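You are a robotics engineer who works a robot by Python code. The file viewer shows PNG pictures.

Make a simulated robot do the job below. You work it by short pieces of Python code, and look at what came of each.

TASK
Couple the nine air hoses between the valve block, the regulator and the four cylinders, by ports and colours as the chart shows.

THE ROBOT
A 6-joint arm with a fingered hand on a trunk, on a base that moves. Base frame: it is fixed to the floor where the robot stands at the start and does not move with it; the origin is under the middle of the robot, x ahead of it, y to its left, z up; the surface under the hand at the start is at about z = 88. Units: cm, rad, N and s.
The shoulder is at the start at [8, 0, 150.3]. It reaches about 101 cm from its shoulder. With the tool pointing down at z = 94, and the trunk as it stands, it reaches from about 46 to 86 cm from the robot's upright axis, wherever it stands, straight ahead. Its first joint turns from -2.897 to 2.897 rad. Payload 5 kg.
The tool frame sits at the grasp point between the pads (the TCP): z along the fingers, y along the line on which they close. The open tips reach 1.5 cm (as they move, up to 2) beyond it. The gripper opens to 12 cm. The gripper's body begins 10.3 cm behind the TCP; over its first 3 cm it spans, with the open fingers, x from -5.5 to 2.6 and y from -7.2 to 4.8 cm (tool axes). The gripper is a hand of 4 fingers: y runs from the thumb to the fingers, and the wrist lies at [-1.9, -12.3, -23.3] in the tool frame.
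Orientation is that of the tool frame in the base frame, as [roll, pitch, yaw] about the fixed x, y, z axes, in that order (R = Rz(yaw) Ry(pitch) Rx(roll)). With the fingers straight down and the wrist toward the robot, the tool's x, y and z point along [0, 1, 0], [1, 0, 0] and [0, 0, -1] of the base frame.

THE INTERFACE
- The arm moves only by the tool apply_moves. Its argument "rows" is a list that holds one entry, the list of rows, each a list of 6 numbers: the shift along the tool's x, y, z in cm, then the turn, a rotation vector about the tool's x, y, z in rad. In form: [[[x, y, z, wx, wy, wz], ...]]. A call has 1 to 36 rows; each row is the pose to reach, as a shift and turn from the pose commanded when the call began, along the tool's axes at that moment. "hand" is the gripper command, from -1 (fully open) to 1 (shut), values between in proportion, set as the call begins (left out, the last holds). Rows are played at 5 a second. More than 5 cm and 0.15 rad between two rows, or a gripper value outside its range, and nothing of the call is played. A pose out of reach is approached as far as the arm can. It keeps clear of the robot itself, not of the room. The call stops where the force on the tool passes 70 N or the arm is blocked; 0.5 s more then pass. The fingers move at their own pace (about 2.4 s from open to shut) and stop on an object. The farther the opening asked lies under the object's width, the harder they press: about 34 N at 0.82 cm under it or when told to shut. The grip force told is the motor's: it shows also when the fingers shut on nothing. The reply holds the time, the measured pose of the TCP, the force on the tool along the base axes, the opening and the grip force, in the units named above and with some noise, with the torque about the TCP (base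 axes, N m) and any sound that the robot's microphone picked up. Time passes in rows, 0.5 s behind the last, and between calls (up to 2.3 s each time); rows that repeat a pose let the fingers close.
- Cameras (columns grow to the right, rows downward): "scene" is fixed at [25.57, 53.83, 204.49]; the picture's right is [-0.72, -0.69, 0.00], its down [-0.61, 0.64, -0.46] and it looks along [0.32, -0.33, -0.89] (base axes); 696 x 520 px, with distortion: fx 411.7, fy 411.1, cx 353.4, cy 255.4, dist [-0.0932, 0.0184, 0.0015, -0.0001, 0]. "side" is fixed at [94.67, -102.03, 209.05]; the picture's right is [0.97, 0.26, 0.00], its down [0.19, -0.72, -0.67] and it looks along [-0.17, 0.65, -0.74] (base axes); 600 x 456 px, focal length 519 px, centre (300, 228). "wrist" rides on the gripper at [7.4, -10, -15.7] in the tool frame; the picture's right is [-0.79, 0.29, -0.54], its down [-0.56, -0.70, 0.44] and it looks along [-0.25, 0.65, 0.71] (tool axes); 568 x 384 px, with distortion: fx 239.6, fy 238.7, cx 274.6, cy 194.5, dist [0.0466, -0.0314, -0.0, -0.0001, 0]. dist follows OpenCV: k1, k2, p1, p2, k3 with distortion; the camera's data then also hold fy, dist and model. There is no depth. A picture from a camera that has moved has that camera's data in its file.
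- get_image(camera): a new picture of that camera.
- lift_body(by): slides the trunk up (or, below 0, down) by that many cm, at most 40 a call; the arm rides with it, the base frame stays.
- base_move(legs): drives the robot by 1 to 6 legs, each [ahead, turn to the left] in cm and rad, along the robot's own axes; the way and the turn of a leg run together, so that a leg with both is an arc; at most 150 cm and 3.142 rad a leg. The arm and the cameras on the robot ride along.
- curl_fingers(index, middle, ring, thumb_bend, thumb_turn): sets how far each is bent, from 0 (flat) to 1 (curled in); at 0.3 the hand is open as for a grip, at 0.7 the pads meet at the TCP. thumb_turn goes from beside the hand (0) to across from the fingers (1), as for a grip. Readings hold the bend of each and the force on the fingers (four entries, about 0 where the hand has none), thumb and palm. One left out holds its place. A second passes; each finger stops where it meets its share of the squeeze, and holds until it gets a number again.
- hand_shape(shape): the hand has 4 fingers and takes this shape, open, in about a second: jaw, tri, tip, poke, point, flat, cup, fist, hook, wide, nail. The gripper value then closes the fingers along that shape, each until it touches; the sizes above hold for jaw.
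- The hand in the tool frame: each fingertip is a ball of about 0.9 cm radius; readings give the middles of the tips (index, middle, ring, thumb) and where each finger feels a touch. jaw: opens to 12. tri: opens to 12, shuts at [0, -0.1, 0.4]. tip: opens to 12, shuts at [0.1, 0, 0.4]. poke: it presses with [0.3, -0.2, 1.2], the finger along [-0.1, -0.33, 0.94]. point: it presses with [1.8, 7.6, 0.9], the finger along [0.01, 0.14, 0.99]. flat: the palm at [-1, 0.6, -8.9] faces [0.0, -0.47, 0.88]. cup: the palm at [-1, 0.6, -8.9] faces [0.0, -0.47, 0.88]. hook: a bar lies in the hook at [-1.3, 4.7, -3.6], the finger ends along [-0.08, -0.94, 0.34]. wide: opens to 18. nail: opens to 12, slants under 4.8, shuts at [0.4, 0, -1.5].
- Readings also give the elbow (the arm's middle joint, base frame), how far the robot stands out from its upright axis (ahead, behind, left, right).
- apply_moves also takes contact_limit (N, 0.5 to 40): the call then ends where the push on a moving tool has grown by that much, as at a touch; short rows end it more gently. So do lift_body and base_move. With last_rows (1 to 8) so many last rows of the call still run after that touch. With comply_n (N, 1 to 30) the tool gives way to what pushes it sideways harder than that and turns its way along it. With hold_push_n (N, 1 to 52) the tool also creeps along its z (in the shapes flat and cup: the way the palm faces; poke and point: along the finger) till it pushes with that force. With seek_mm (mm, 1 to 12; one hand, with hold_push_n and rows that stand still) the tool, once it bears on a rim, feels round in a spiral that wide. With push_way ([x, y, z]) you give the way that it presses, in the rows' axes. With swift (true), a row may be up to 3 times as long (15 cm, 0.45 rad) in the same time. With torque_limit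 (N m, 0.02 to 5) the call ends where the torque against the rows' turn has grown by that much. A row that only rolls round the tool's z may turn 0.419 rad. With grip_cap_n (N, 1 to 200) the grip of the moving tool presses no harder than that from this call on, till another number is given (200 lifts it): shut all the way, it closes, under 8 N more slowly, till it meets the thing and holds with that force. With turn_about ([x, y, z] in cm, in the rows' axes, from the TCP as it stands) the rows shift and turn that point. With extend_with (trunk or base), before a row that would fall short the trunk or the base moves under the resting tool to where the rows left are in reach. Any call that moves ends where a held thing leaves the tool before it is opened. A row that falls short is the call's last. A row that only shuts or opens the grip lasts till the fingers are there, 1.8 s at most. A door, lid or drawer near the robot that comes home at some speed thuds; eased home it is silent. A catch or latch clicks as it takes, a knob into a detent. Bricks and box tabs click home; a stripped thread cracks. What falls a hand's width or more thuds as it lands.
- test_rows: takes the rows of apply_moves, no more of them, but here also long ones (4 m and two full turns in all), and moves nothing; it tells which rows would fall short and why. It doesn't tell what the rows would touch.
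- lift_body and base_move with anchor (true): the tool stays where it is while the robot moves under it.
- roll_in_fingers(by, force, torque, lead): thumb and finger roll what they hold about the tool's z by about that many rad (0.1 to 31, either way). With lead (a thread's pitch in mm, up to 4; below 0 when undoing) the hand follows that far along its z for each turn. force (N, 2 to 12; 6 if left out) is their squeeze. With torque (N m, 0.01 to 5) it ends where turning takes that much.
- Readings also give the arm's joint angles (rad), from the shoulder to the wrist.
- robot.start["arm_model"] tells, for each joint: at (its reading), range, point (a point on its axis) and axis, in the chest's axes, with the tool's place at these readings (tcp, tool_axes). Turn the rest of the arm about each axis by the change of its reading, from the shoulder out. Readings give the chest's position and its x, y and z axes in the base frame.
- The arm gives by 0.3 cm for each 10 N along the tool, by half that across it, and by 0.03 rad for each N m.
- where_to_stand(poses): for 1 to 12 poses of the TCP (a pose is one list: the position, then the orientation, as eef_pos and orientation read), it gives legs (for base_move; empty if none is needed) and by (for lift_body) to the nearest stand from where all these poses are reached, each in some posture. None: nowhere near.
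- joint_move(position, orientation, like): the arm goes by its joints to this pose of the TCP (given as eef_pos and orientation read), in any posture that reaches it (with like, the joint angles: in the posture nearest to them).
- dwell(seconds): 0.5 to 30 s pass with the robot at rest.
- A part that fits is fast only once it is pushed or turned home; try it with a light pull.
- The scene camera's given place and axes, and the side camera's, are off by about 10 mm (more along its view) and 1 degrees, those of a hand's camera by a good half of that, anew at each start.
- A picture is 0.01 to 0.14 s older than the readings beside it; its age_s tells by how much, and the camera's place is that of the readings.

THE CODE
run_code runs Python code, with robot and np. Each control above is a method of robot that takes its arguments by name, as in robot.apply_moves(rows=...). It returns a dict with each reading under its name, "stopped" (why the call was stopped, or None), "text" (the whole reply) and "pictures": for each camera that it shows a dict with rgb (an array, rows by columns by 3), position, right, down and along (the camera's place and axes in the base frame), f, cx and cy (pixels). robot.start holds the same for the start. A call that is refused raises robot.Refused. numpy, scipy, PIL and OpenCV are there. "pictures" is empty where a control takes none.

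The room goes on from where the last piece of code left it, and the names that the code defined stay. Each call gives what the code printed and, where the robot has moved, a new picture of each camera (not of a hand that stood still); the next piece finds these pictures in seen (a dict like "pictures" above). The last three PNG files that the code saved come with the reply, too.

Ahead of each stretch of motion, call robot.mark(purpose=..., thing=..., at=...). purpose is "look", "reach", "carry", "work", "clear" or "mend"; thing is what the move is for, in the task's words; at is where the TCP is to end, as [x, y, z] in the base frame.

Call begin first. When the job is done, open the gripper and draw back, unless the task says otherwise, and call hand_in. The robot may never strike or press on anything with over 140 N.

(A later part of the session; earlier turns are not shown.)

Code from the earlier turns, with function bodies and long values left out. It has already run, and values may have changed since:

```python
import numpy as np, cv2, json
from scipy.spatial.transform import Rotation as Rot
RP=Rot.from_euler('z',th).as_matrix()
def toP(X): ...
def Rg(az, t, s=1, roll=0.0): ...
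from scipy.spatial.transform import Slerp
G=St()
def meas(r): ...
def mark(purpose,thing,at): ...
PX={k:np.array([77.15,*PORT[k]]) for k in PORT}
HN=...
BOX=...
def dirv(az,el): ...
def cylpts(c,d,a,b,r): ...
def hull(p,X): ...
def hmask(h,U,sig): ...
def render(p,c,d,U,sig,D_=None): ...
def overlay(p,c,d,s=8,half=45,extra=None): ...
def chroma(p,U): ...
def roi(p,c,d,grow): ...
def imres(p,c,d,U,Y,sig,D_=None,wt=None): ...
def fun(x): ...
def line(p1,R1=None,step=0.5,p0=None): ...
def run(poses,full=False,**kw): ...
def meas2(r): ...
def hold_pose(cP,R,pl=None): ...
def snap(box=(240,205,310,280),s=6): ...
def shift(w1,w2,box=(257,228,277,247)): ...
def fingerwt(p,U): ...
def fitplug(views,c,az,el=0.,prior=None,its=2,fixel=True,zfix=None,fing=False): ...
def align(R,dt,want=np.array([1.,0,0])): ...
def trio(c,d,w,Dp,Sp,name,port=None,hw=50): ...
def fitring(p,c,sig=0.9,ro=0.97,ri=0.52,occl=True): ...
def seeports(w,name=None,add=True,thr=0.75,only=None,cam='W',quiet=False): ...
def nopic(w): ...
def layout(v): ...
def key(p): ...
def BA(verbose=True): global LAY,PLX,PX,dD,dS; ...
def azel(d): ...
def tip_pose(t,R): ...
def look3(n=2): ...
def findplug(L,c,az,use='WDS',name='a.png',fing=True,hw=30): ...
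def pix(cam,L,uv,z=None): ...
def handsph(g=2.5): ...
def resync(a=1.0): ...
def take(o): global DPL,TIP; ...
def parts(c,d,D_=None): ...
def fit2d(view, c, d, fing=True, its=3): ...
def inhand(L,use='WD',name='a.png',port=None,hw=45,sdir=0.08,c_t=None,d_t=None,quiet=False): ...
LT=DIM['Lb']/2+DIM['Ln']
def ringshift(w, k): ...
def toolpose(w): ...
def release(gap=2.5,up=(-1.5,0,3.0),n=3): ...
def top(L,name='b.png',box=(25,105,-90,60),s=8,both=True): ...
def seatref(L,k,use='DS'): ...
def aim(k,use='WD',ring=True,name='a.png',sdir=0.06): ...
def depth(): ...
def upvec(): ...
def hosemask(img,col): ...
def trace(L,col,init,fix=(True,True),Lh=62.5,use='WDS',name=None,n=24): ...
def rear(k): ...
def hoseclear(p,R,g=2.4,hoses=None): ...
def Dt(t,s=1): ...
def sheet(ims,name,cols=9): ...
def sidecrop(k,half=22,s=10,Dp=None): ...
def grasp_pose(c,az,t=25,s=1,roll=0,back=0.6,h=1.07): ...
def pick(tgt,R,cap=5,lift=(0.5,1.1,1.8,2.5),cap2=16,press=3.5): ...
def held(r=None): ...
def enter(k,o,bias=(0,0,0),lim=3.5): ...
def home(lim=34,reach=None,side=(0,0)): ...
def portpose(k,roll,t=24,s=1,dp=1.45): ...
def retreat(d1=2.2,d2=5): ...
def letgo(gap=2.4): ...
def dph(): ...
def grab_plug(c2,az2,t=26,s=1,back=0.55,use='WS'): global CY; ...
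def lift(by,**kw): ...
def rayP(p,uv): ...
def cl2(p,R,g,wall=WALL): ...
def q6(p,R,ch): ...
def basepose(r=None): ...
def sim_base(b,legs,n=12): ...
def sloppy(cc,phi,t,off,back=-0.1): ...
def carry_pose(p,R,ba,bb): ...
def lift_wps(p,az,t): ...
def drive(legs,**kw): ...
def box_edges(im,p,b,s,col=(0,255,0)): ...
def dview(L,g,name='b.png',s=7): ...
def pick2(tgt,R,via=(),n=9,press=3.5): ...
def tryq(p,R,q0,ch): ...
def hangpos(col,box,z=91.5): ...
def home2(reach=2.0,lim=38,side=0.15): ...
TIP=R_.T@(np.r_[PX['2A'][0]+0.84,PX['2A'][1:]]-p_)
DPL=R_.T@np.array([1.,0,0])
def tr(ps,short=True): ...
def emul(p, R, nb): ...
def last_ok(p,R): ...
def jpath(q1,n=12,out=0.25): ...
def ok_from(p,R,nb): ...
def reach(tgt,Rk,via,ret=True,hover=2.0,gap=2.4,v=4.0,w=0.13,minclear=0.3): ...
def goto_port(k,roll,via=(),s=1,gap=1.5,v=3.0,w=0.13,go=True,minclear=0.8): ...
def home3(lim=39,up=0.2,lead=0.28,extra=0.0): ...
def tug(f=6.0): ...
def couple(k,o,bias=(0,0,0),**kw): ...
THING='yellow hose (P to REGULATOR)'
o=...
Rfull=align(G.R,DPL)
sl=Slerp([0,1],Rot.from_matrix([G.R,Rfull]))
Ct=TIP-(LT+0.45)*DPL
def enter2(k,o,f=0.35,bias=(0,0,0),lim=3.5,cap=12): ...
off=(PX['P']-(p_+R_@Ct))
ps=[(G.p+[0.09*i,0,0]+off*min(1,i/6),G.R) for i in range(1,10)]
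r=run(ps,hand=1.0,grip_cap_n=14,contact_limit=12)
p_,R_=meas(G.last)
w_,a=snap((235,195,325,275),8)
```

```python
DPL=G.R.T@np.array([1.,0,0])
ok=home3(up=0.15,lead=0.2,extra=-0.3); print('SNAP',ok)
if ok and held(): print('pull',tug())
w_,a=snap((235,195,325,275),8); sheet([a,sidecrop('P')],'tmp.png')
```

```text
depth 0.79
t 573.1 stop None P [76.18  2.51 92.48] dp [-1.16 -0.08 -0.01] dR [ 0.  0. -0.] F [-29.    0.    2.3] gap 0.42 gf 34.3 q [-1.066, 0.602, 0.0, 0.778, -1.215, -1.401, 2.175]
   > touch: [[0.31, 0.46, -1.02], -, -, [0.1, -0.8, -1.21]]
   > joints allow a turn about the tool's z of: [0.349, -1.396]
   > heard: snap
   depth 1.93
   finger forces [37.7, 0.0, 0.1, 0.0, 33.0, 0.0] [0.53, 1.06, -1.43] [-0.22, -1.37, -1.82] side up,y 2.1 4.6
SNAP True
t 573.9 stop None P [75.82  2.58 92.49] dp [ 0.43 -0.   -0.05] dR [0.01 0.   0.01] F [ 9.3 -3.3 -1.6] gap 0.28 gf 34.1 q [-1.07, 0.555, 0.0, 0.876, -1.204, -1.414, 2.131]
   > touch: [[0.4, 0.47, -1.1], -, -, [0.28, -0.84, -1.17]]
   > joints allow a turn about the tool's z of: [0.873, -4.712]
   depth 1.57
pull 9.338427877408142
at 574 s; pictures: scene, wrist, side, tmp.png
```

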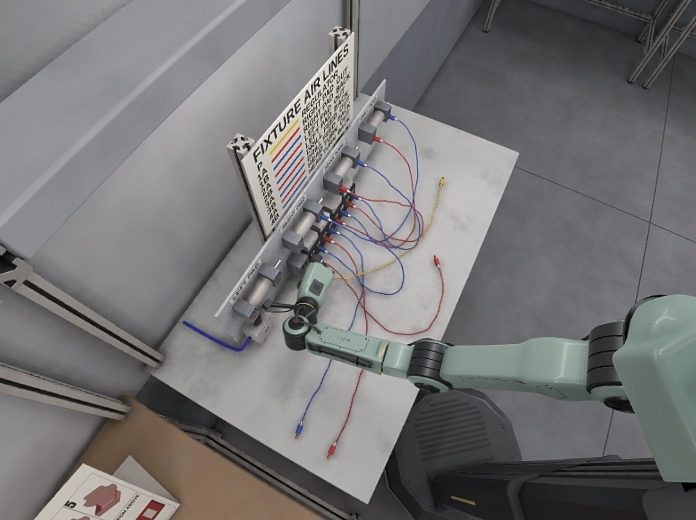

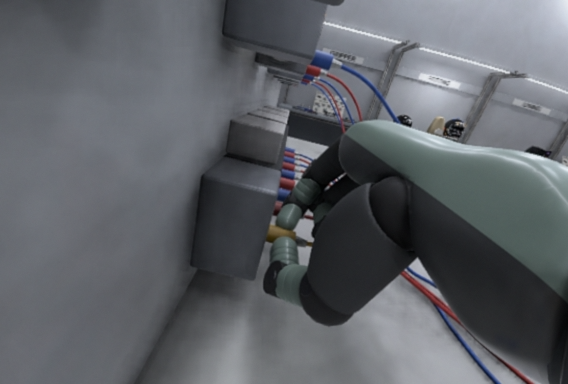

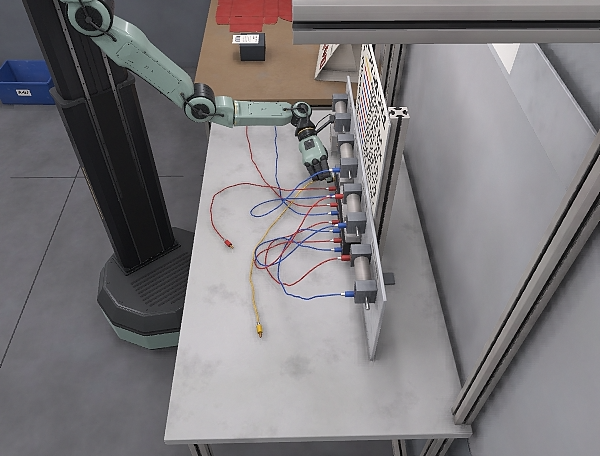

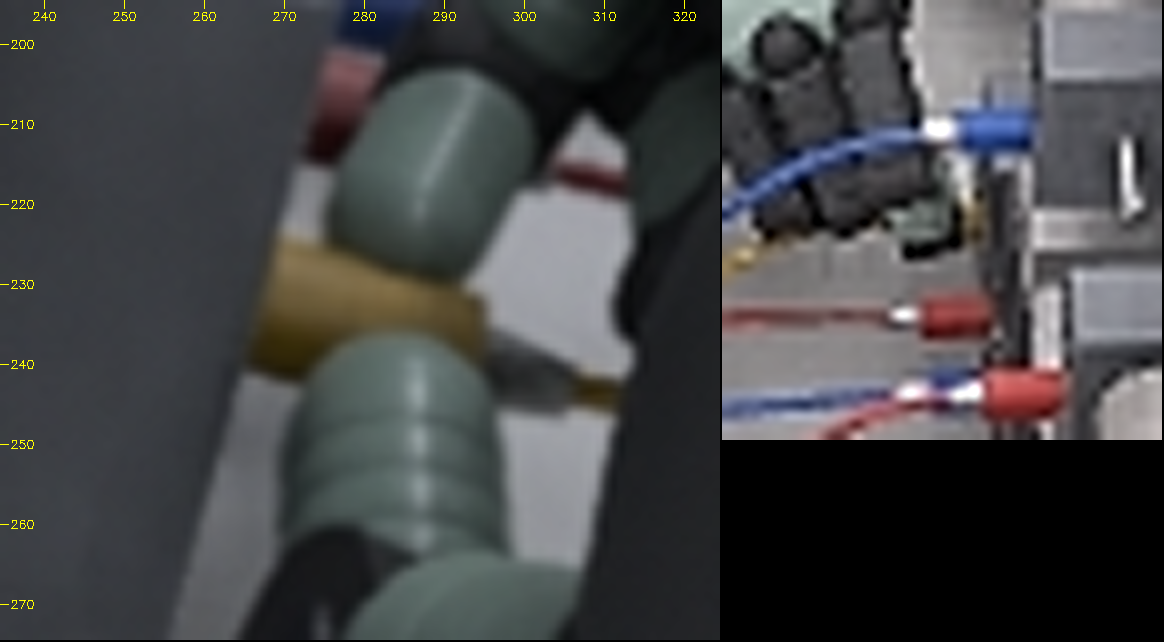

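```python
r=letgo(); resync(1.0)
THING='red hose (1A to RIGHT PAD OUT)'
L=look3(); c,az=findplug(L,np.array([43.1,-20.4]),-57,'SD',name='b.png')
tgt,Rk=grasp_pose(c,az,t=26,s=1,back=0.6)
p0=G.p.copy(); u=upvec()
via=[(p0+[-1.6,0,0]+u*0.8,G.R),(p0+[-5,0,0.5]+u*3,None),(np.array([58,2,103.]),None),(np.array([47,-13,101.]),None)]
r=reach(tgt,Rk,via,ret=False,v=4.0)
if r is not None:
    L=look3(); c2,az2=findplug(L,c,az,'W')
    for k in ['P','1A','2A']: seatref(L,k,'D')
```

```text
t 574.9 stop None P [75.79  2.7  92.64] dp [0.09 0.11 0.1 ] dR [0.01 0.01 0.  ] F [ 0.  -0.2  0.2] gap 1.98 gf 0.1 q [-1.07, 0.562, 0.0, 0.86, -1.206, -1.414, 2.138]
   > mean force: [1.11, -0.36, 0.71]
   > joints allow a turn about the tool's z of: [0.698, -4.538]
S [ 43.01 -20.38] -48.9 | D [ 43.02 -20.43] -50.7 | all [ 43.01 -20.4 ] -49.6
rows 16 ikerr 0.0 clear (1.1, 'cam', 'cylLP', 0) maxdq 0.18 qmin [-1.12  0.04  0.86 -1.21 -1.92  1.78] qmax [-0.45  0.56  2.01 -0.77 -1.41  2.14]
every row is in reach
t 578.6 stop None P [ 42.79 -20.35  89.4 ] dp [-0.02 -0.19 -0.18] dR [-0. -0.  0.] F [ 0.5  0.2 -0.3] gap 2.56 gf 0.2 q [-0.447, 0.044, 0.0, 1.754, -0.766, -1.648, 2.014]
   > joints allow a turn about the tool's z of: [0.873, -1.396]
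W [ 42.81 -20.51] -49.5 | all [ 42.81 -20.51] -49.5
P D [ 0.03 -0.01 -0.01] | 
1A D [ 0.02 -0.06 -0.06] | 
2A D [ 0.03 -0.04 -0.03] |
at 579 s; pictures: scene, wrist, side, b.png, a.png
```

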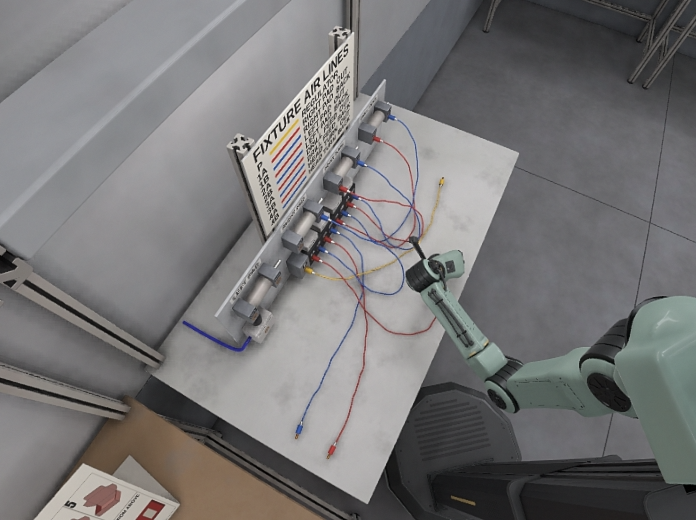

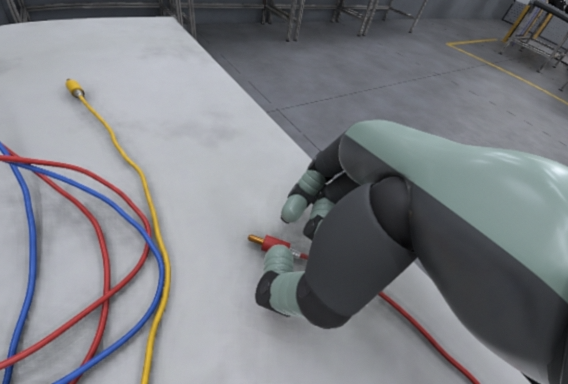

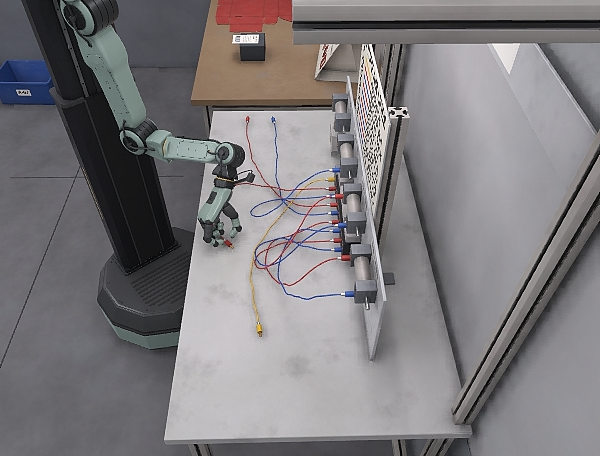

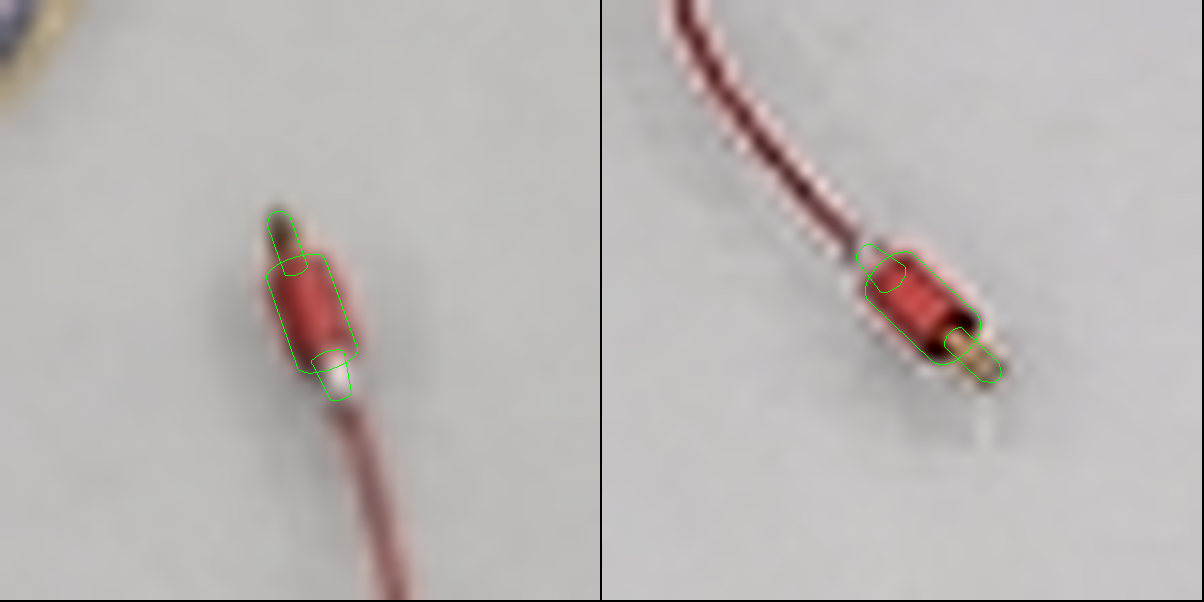

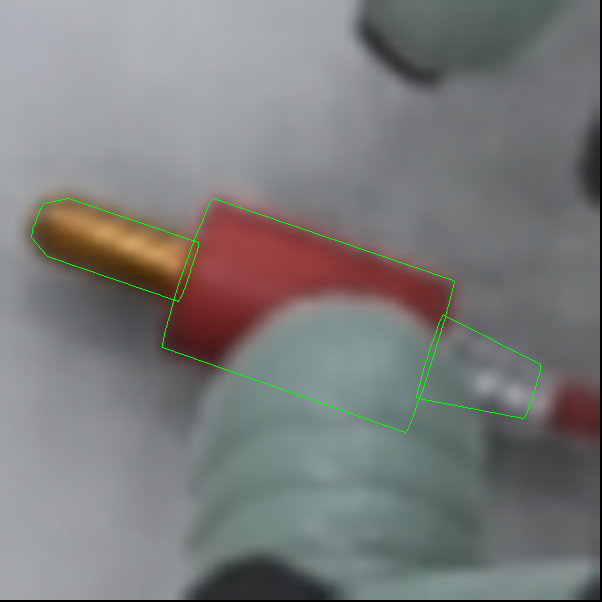

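```python
L,o=grab_plug(c2,az2,use='WD',back=0.55)
if o is not None and held():
    t_=np.degrees(np.arctan2(DPL[2],abs(DPL[0])))
    via=[(np.array([45,-16,99.]),Rg(-40,t_+3,1,0)),(np.array([53,-4,108.]),Rg(-18,t_+5,1,0)),(np.array([63,2,108.5]),Rg(-4,t_+2,1,5))]
    r=goto_port('RPo',7,via=via,v=3.3)
    if r is not None:
        print(held()); L,o=aim('RPo',sdir=0.12); top(L,'b.png')
```

```text
t 579.7 stop None P [ 42.67 -20.29  87.67] dp [ 0.02 -0.13 -0.16] dR [-0. -0. -0.] F [-0.2  0.4  0. ] gap 2.56 gf 0.1 q [-0.447, 0.037, 0.0, 1.71, -0.766, -1.611, 2.047]
   > joints allow a turn about the tool's z of: [1.047, -1.396]
t 580.9 stop None P [ 42.69 -20.35  87.52] dp [0. 0. 0.] dR [0. 0. 0.] F [-0.6  0.4  3.3] gap 2.6 gf 0.0 q [-0.447, 0.037, 0.0, 1.705, -0.763, -1.606, 2.051]
   > mean force: [-0.31, 0.88, 3.36]
   > touch: [[-0.18, 1.49, -0.78], -, -, [-0.31, -2.56, -0.82]]
   > joints allow a turn about the tool's z of: [1.047, -1.396]
   tips [ 40.81 -21.54  89.04  44.08 -18.57  89.15]
t 582.6 stop None P [ 42.7  -20.37  87.48] dp [0. 0. 0.] dR [0. 0. 0.] F [ 0.8 -0.7  2.3] gap 0.88 gf 5.4 q [-0.447, 0.037, 0.0, 1.703, -0.764, -1.606, 2.053]
   > mean force: [0.26, 0.07, 2.97]
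   > touch: [[0.33, 0.63, -1.12], -, -, [0.08, -1.01, -1.33]]
   > joints allow a turn about the tool's z of: [1.047, -1.396]
t 583.9 stop None P [ 42.61 -20.43  89.86] dp [-0.09 -0.06 -0.12] dR [-0. -0.  0.] F [-0.3  0.3 -0.6] gap 0.58 gf 7.1 q [-0.445, 0.042, 0.0, 1.77, -0.768, -1.656, 2.0]
   > touch: [[0.42, 0.39, -1.32], -, -, [0.23, -0.9, -1.46]]
   > joints allow a turn about the tool's z of: [0.698, -1.396]
   finger forces [5.9, 0.0, 0.0, 0.0, 6.0, 0.0] tips [0.55, 0.98, -1.4] [0.35, -1.66, -1.66]
WD az,el [-47.3  -2.3] tip [ 44.57 -22.25  91.07] tool c [ 0.64 -0.23 -1.03] res 1.3 
TIP [ 2.79 -0.33  0.14] DPL [ 0.88 -0.04  0.48] t 28.6
rows 18 ikerr 0.02 clear (3.7, 'tIP', 'table', 0) maxdq 0.11 qmin [-0.89 -0.    1.7  -0.81 -1.84  1.51] qmax [-0.45  0.46  2.26 -0.55 -1.66  2.  ]
final clearance (1.0, 'iDIP', 'cylRP')
rows 1 ikerr 0.0 clear (0.3, 'iDIP', 'cylRP', 0) maxdq 0.14 qmin [-0.89  0.46  1.56 -0.55 -1.69  1.58] qmax [-0.88  0.54  1.7  -0.55 -1.64  1.62]
every row is in reach
t 588.0 stop None P [ 73.01   3.17 105.99] dp [-0.05  0.15 -0.1 ] dR [ 0.  0. -0.] F [ 0.2 -0.1  0.3] gap 0.45 gf 7.5 q [-0.89, 0.464, 0.0, 1.695, -0.552, -1.698, 1.588]
   > touch: [[0.39, 0.32, -1.19], -, -, [0.29, -0.96, -1.35]]
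   > joints allow a turn about the tool's z of: [0.524, -3.665]
True
ring RPo shift [-0.08 -0.02 -0.01] [37.81  0.84  0.94]
W az,el [-1.4  0.5] tip [ 75.72   3.17 107.37] tool c [ 0.67 -0.23 -1.01] res 0.4 ('tip-port', array([-1.37,  0.07,  0.04]))
WD az,el [-2.2 -1.2] tip [ 75.7    3.16 107.35] tool c [ 0.68 -0.27 -1.06] res 0.7 ('tip-port', array([-1.39,  0.06,  0.03]))
at 588 s; pictures: scene, wrist, side, a.png, b.png
```

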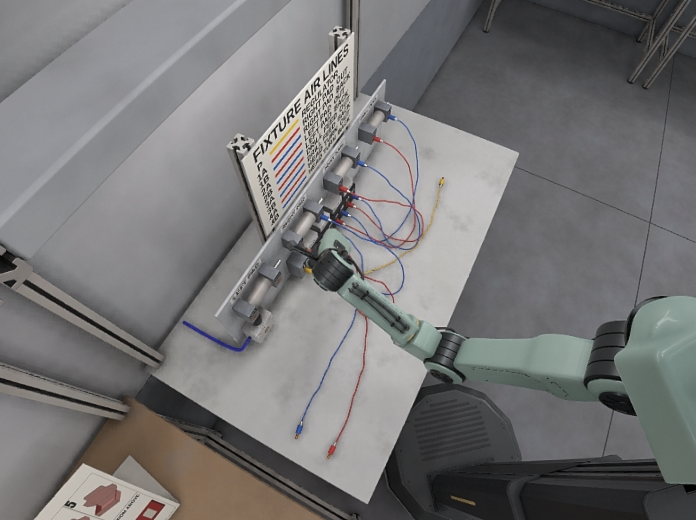

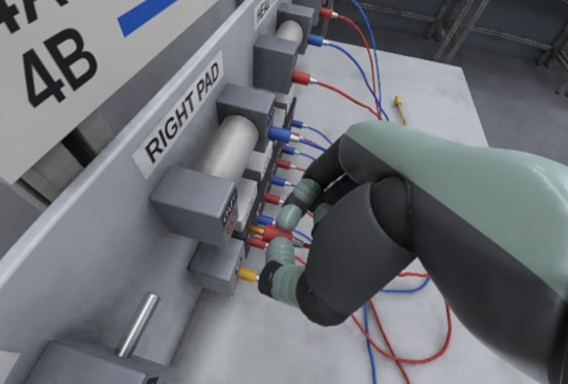

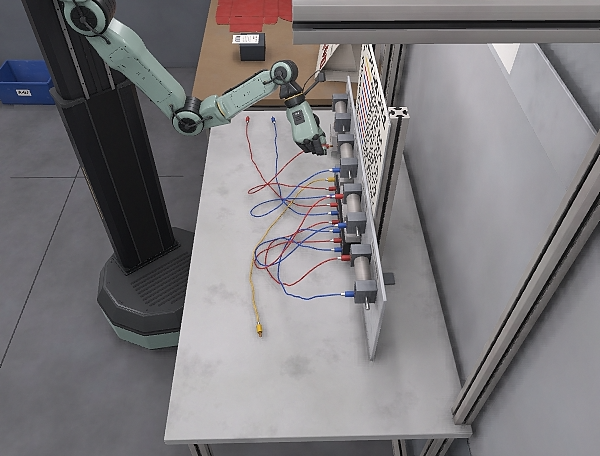

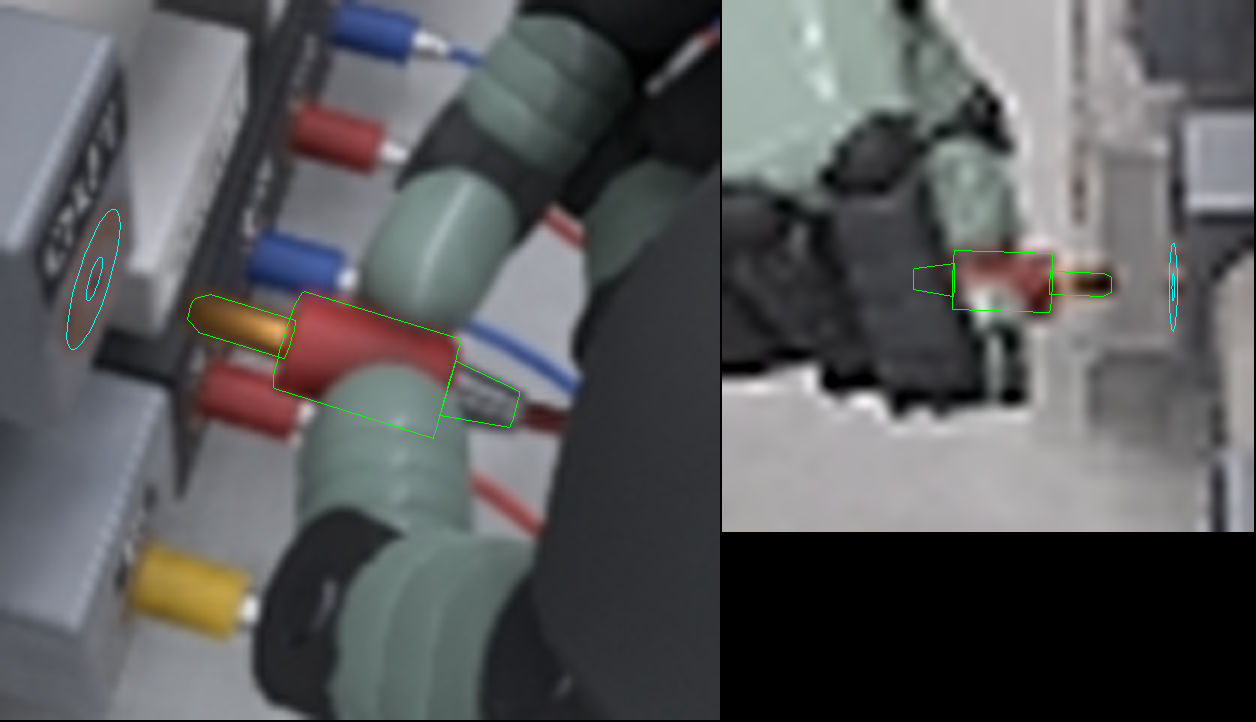

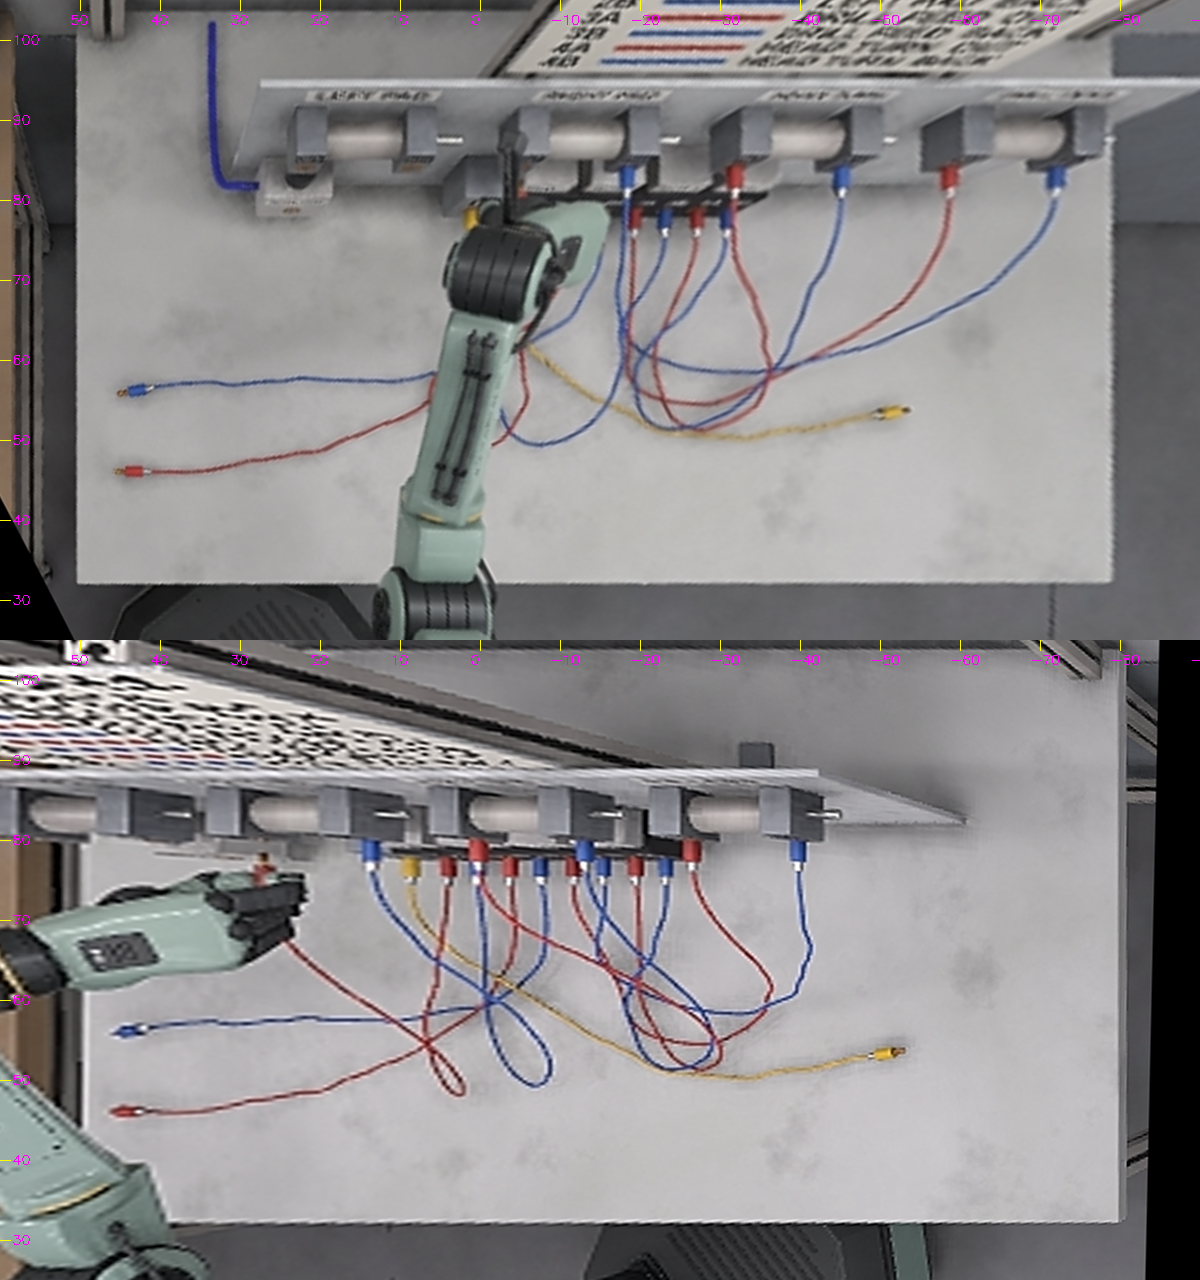

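```python
ok=couple('RPo',o,bias=(0,0.0,0.03),up=0.2,lead=0.25,extra=-0.1); print(ok)
```

```text
TIP [ 2.81 -0.27  0.13] DPL [ 0.87 -0.    0.49] t 29.3
t 590.9 stop stopped in row 11: the force on the tool changed by as much as was asked; the commanded pose now lies on the row's line, as far along as the tool got P [ 74.76   3.07 105.88] dp [ 0.    0.08 -0.19] dR [ 0.   -0.    0.01] F [-1.7  0.6  0.4] gap 0.44 gf 17.0 q [-0.878, 0.478, 0.0, 1.655, -0.525, -1.637, 1.573]
   > touch: [[0.35, 0.41, -1.18], -, -, [0.55, -0.97, -1.21]]
   > joints allow a turn about the tool's z of: [0.698, -3.84]
   > stopped in row 11: the force on the tool changed by as much as was asked; the commanded pose now lies on the row's line, as far along as the tool got
   finger forces [14.2, 0.0, 0.0, 0.0, 14.9, 0.1]
   depth 0.33
   depth 0.33
t 593.8 stop None P [ 76.35   3.12 106.27] dp [-1.08 -0.09 -0.03] dR [-0.  0. -0.] F [-25.4   0.1  -1.5] gap 0.41 gf 34.1 q [-0.881, 0.527, 0.0, 1.574, -0.531, -1.62, 1.592]
   > touch: [[0.35, 0.4, -0.88], -, -, [0.07, -0.91, -1.25]]
   > joints allow a turn about the tool's z of: [1.047, -4.363]
   > heard: snap
   depth 1.93
   finger forces [34.1, 0.0, 0.0, 0.1, 34.1, 0.0] [0.55, 0.98, -1.4] [-0.13, -1.43, -1.81] side up,y -1.5 0.1
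SNAP True
t 594.4 stop None P [ 76.07   3.16 106.1 ] dp [ 0.38 -0.06 -0.17] dR [-0. -0.  0.] F [ 7.8 -3.  -1.6] gap 0.31 gf 33.8 q [-0.881, 0.506, 0.0, 1.618, -0.531, -1.63, 1.583]
   > touch: [[0.6, 0.31, -0.89], -, -, [0.26, -0.96, -1.13]]
   > joints allow a turn about the tool's z of: [0.698, -4.014]
   depth 1.64
pull 7.8
True
at 595 s; pictures: scene, wrist, side, tmp.png
```

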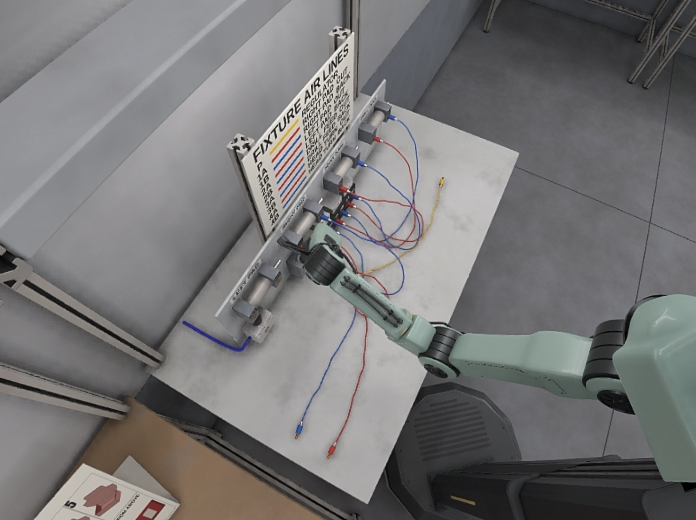

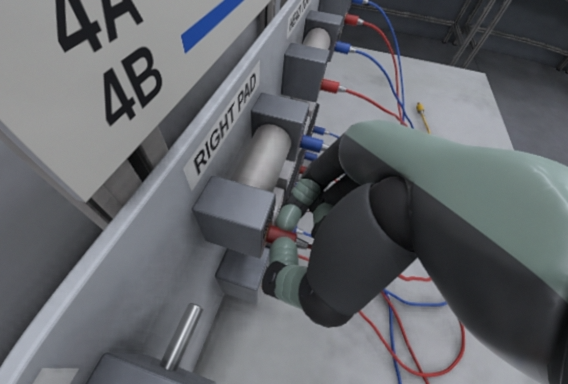

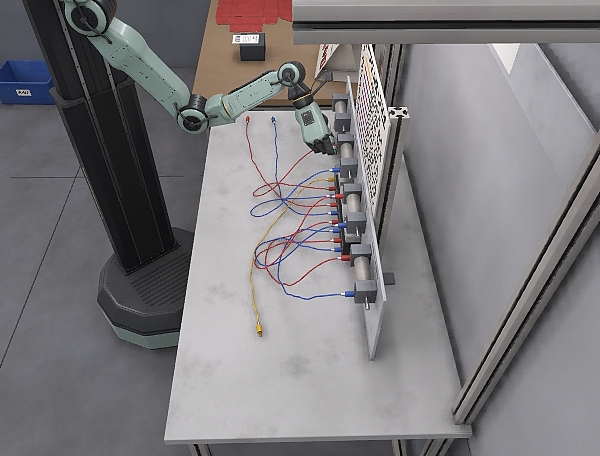

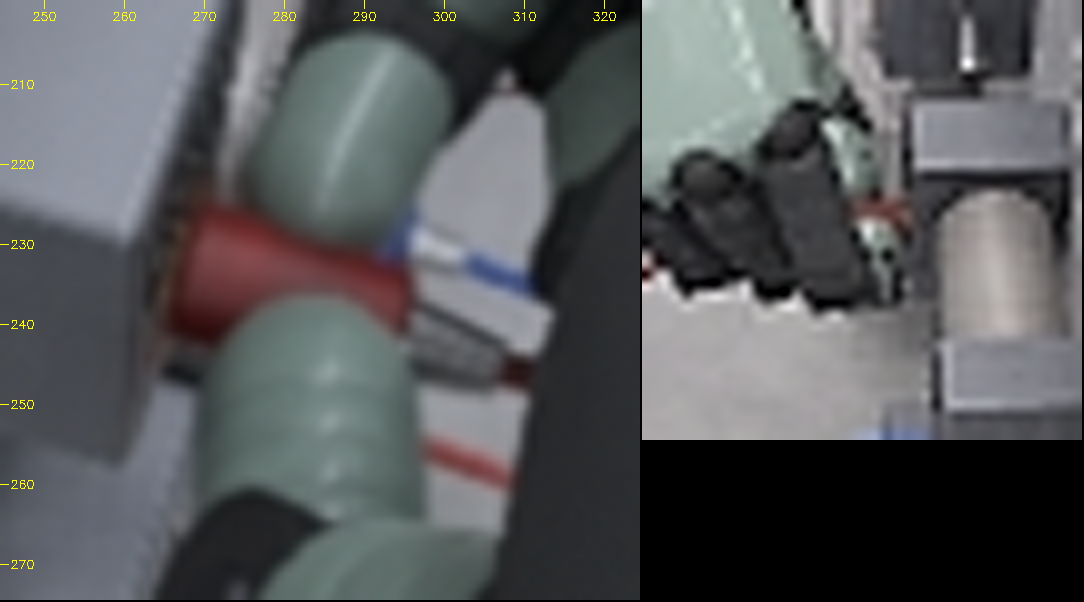

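```python
r=letgo(); resync(1.0)
THING='blue hose (2B to LEFT PAD BACK)'
L=look3(); c,az=findplug(L,np.array([56.2,42.8]),95,'SD',name='b.png')
tgt,Rk=grasp_pose(c,az-6,t=26,s=1,back=0.6)
via=[(np.array([65,16,111.]),None),(np.array([58,35,101.]),None)]
r=reach(tgt,Rk,via,ret=True,v=4.2)
if r is not None:
    L=look3(); c2,az2=findplug(L,c,az,'W')
    for k in ['RPo','RPb']: seatref(L,k,'D')
    top(L,'b.png')
```

```text
t 595.6 stop None P [ 76.06   3.31 106.03] dp [ 0.11  0.09 -0.24] dR [-0.  0.  0.] F [-0.7 -0.3  0.3] gap 2.48 gf 0.0 q [-0.883, 0.51, 0.0, 1.611, -0.527, -1.628, 1.583]
   > mean force: [0.63, -0.55, 1.17]
   > joints allow a turn about the tool's z of: [0.873, -4.014]
S [56.19 42.98] 99.7 | D [56.24 42.9 ] 95.6 | all [56.2  42.98] 99.5
rows 17 ikerr 0.0 clear (1.5, 'iDIP', 'cylRP', 0) maxdq 0.14 qmin [-1.31  0.02  1.61 -0.53 -1.74  0.48] qmax [-0.83  0.51  2.22  0.14 -1.05  1.58]
every row is in reach
t 599.5 stop None P [56.17 42.63 89.77] dp [-0.05 -0.03  0.19] dR [ 0. -0.  0.] F [-1.2  0.1 -0.6] gap 2.52 gf 0.1 q [-1.316, 0.031, 0.0, 1.777, 0.143, -1.047, 0.483]
   > joints allow a turn about the tool's z of: [1.745, -3.142]
W [56.28 42.86] 100.5 | all [56.28 42.86] 100.5
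RPo D [-0.03  0.01  0.01] | 
RPb D [ 0.06 -0.01  0.  ] |
at 599 s; pictures: scene, wrist, side, a.png, b.png
```

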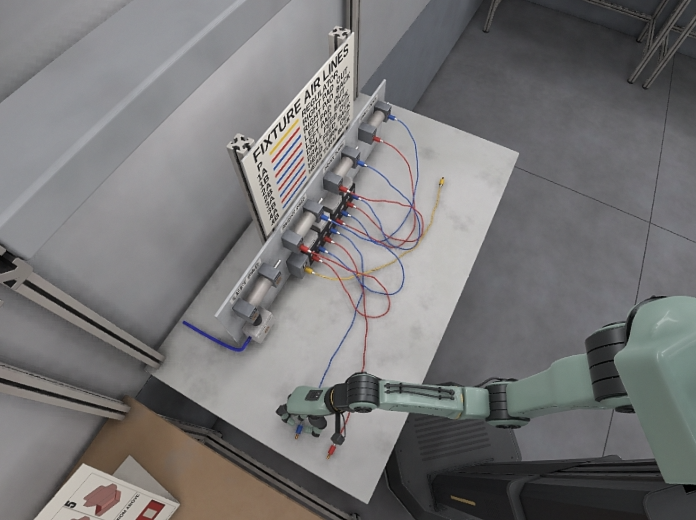

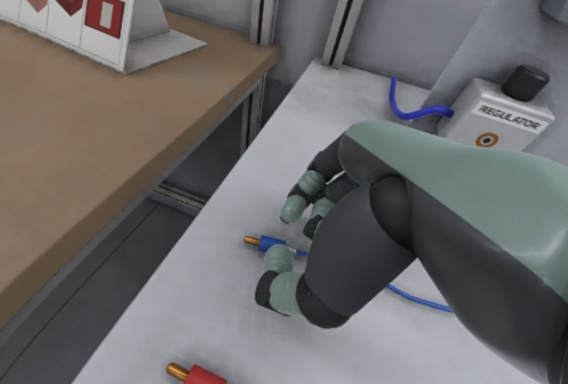

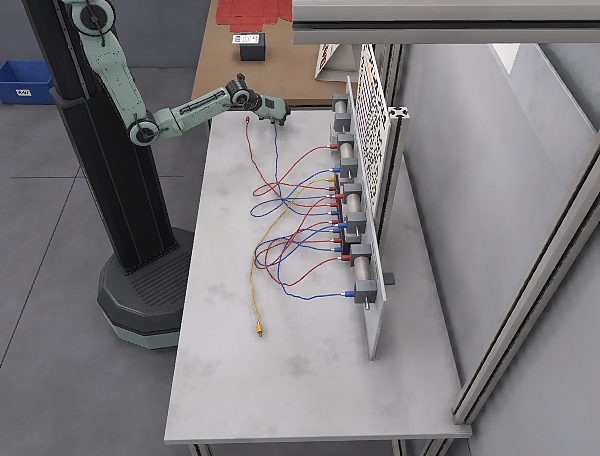

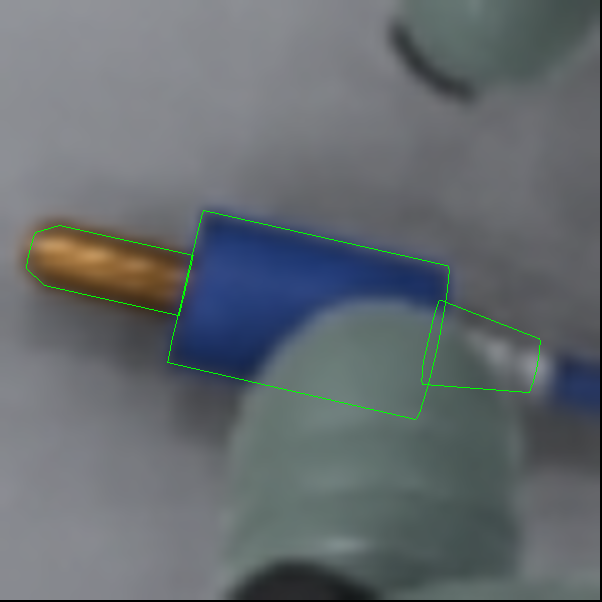

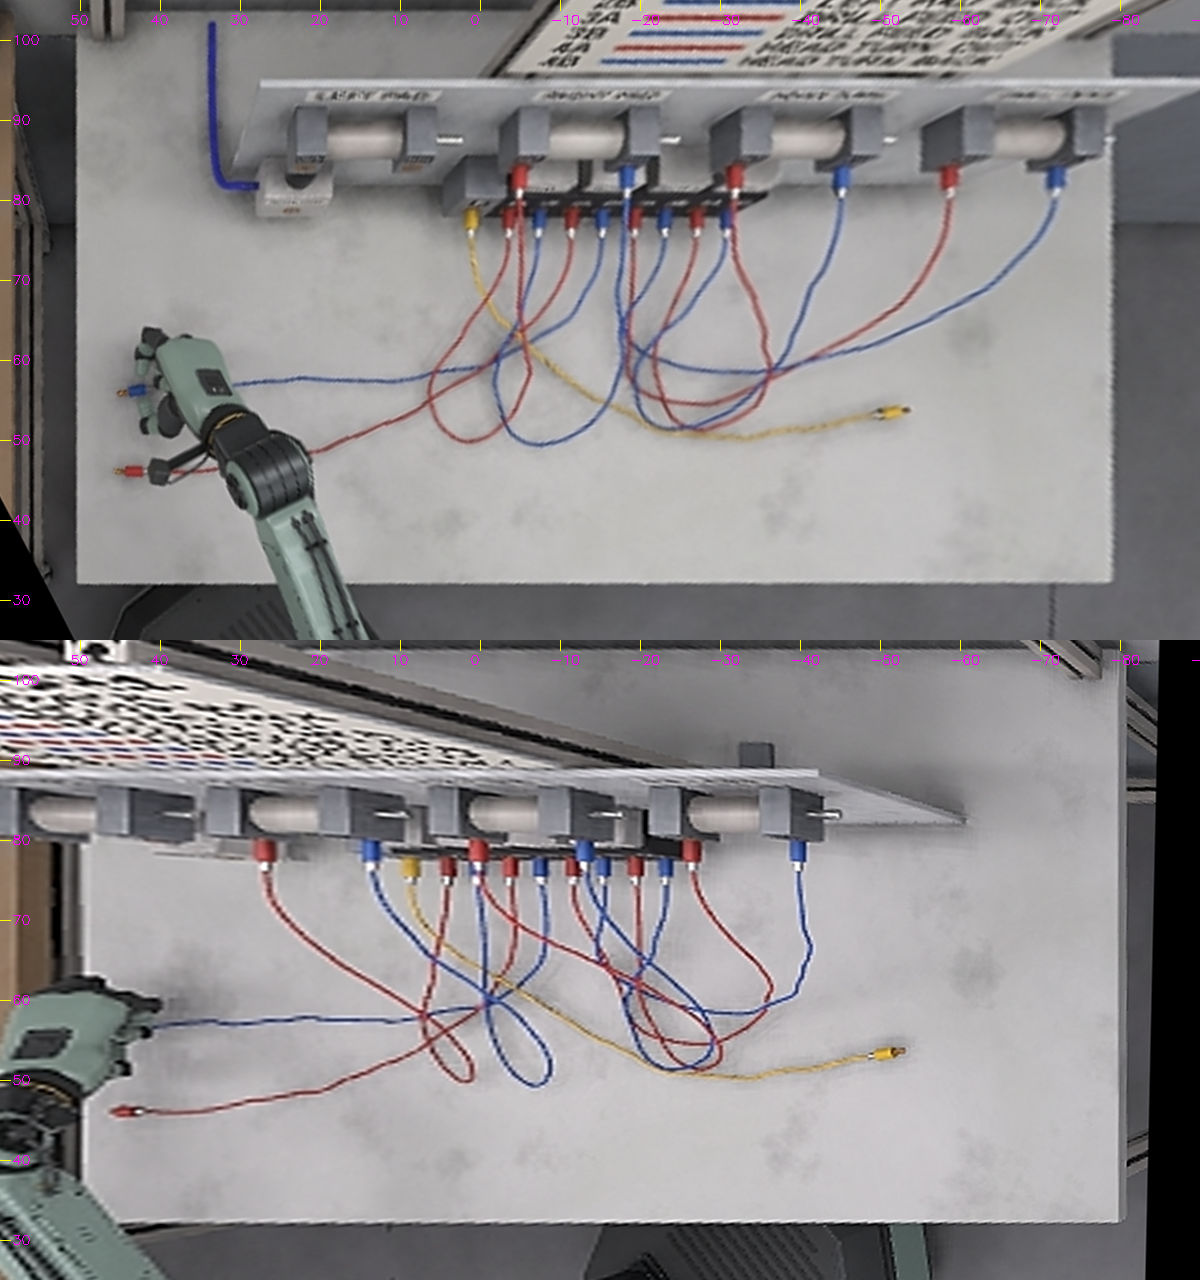

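```python
L,o=grab_plug(c2,az2-2,use='WS',back=0.55)
if o is not None and held():
    t_=np.degrees(np.arctan2(DPL[2],abs(DPL[0])))
    via=[(np.array([58,37.5,98.]),Rg(80,t_+4,1,0)),(np.array([62,25,107.]),Rg(35,t_+6,1,0)),(np.array([66,16.5,107.5]),Rg(6,t_+2,1,5))]
    r=goto_port('LPb',7,via=via,v=3.3,w=0.14)
    if r is not None:
        print(held()); L,o=aim('LPb',sdir=0.12); top(L,'b.png')
```

```text
t 600.7 stop None P [56.28 42.48 87.95] dp [-0.09 -0.14  0.12] dR [0. 0. 0.] F [ 0.5  0.  -0.7] gap 2.52 gf 0.1 q [-1.279, 0.047, 0.0, 1.707, 0.246, -1.019, 0.333]
   > joints allow a turn about the tool's z of: [2.094, -2.967]
t 601.9 stop None P [56.23 42.63 87.44] dp [0. 0. 0.] dR [0. 0. 0.] F [-0.5 -0.7  3.4] gap 2.52 gf 0.0 q [-1.279, 0.047, 0.0, 1.693, 0.248, -1.007, 0.33]
   > mean force: [-0.18, 0.2, 1.38]
   > touch: [-, -, -, [-0.29, -2.32, -0.69]]
   > joints allow a turn about the tool's z of: [2.793, -2.967]
   tips [58.51 42.66 88.95 54.16 41.82 89.2 ]
t 604.0 stop None P [56.3  42.6  87.33] dp [0. 0. 0.] dR [0. 0. 0.] F [-0.7  0.9  1.8] gap 0.87 gf 4.9 q [-1.279, 0.047, 0.0, 1.691, 0.246, -1.004, 0.33]
   > mean force: [-0.61, 0.36, 2.79]
   > touch: [[0.35, 0.59, -1.3], -, -, [0.08, -1.11, -1.29]]
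   > joints allow a turn about the tool's z of: [2.793, -2.967]
t 605.2 stop None P [56.18 42.71 89.79] dp [-0.12  0.11 -0.04] dR [ 0. -0. -0.] F [-0.8  0.  -0.1] gap 0.69 gf 7.5 q [-1.279, 0.051, 0.0, 1.756, 0.237, -1.07, 0.349]
   > touch: [[0.42, 0.47, -1.45], -, -, [0.29, -0.91, -1.46]]
   > joints allow a turn about the tool's z of: [1.745, -3.142]
   finger forces [5.6, 0.0, 0.0, 0.0, 5.6, 0.1] tips [0.49, 1.12, -1.54] [0.26, -1.73, -1.65]
WS az,el [101.5  -3.1] tip [55.42 45.18 90.8 ] tool c [ 0.72 -0.24 -0.87] res 1.0 
TIP [ 2.85 -0.36  0.32] DPL [ 0.87 -0.05  0.49] t 29.1
rows 17 ikerr 0.02 clear (3.5, 'tIP', 'table', 0) maxdq 0.14 qmin [-1.28  0.    1.67 -0.66 -1.83  0.35] qmax [-1.1   0.48  2.19  0.24 -1.07  1.76]
final clearance (0.9, 'tIP', 'cylLP')
rows 1 ikerr 0.0 clear (0.2, 'tIP', 'cylLP', 0) maxdq 0.15 qmin [-1.1   0.48  1.52 -0.65 -1.79  1.76] qmax [-1.09  0.56  1.67 -0.64 -1.73  1.79]
every row is in reach
t 609.1 stop None P [ 73.03  14.33 106.2 ] dp [0.11 0.01 0.  ] dR [ 0.   -0.01  0.  ] F [ 0.  -0.3  0.3] gap 0.54 gf 7.4 q [-1.103, 0.478, 0.0, 1.669, -0.646, -1.782, 1.759]
   > touch: [[0.32, 0.33, -1.21], -, -, [0.28, -0.93, -1.32]]
   > joints allow a turn about the tool's z of: [0.349, -3.84]
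True
ring LPb shift [-0.13  0.   -0.04] [36.85  0.85  1.  ]
W az,el [-1.5  0.5] tip [ 75.99  14.18 107.53] tool c [ 0.94 -0.18 -0.89] res 0.8 ('tip-port', array([-1.09, -0.23,  0.2 ]))
WD az,el [-1.   1.2] tip [ 76.    14.21 107.59] tool c [ 0.95 -0.19 -0.91] res 0.8 ('tip-port', array([-1.09, -0.2 ,  0.26]))
at 609 s; pictures: scene, wrist, side, a.png, b.png
```

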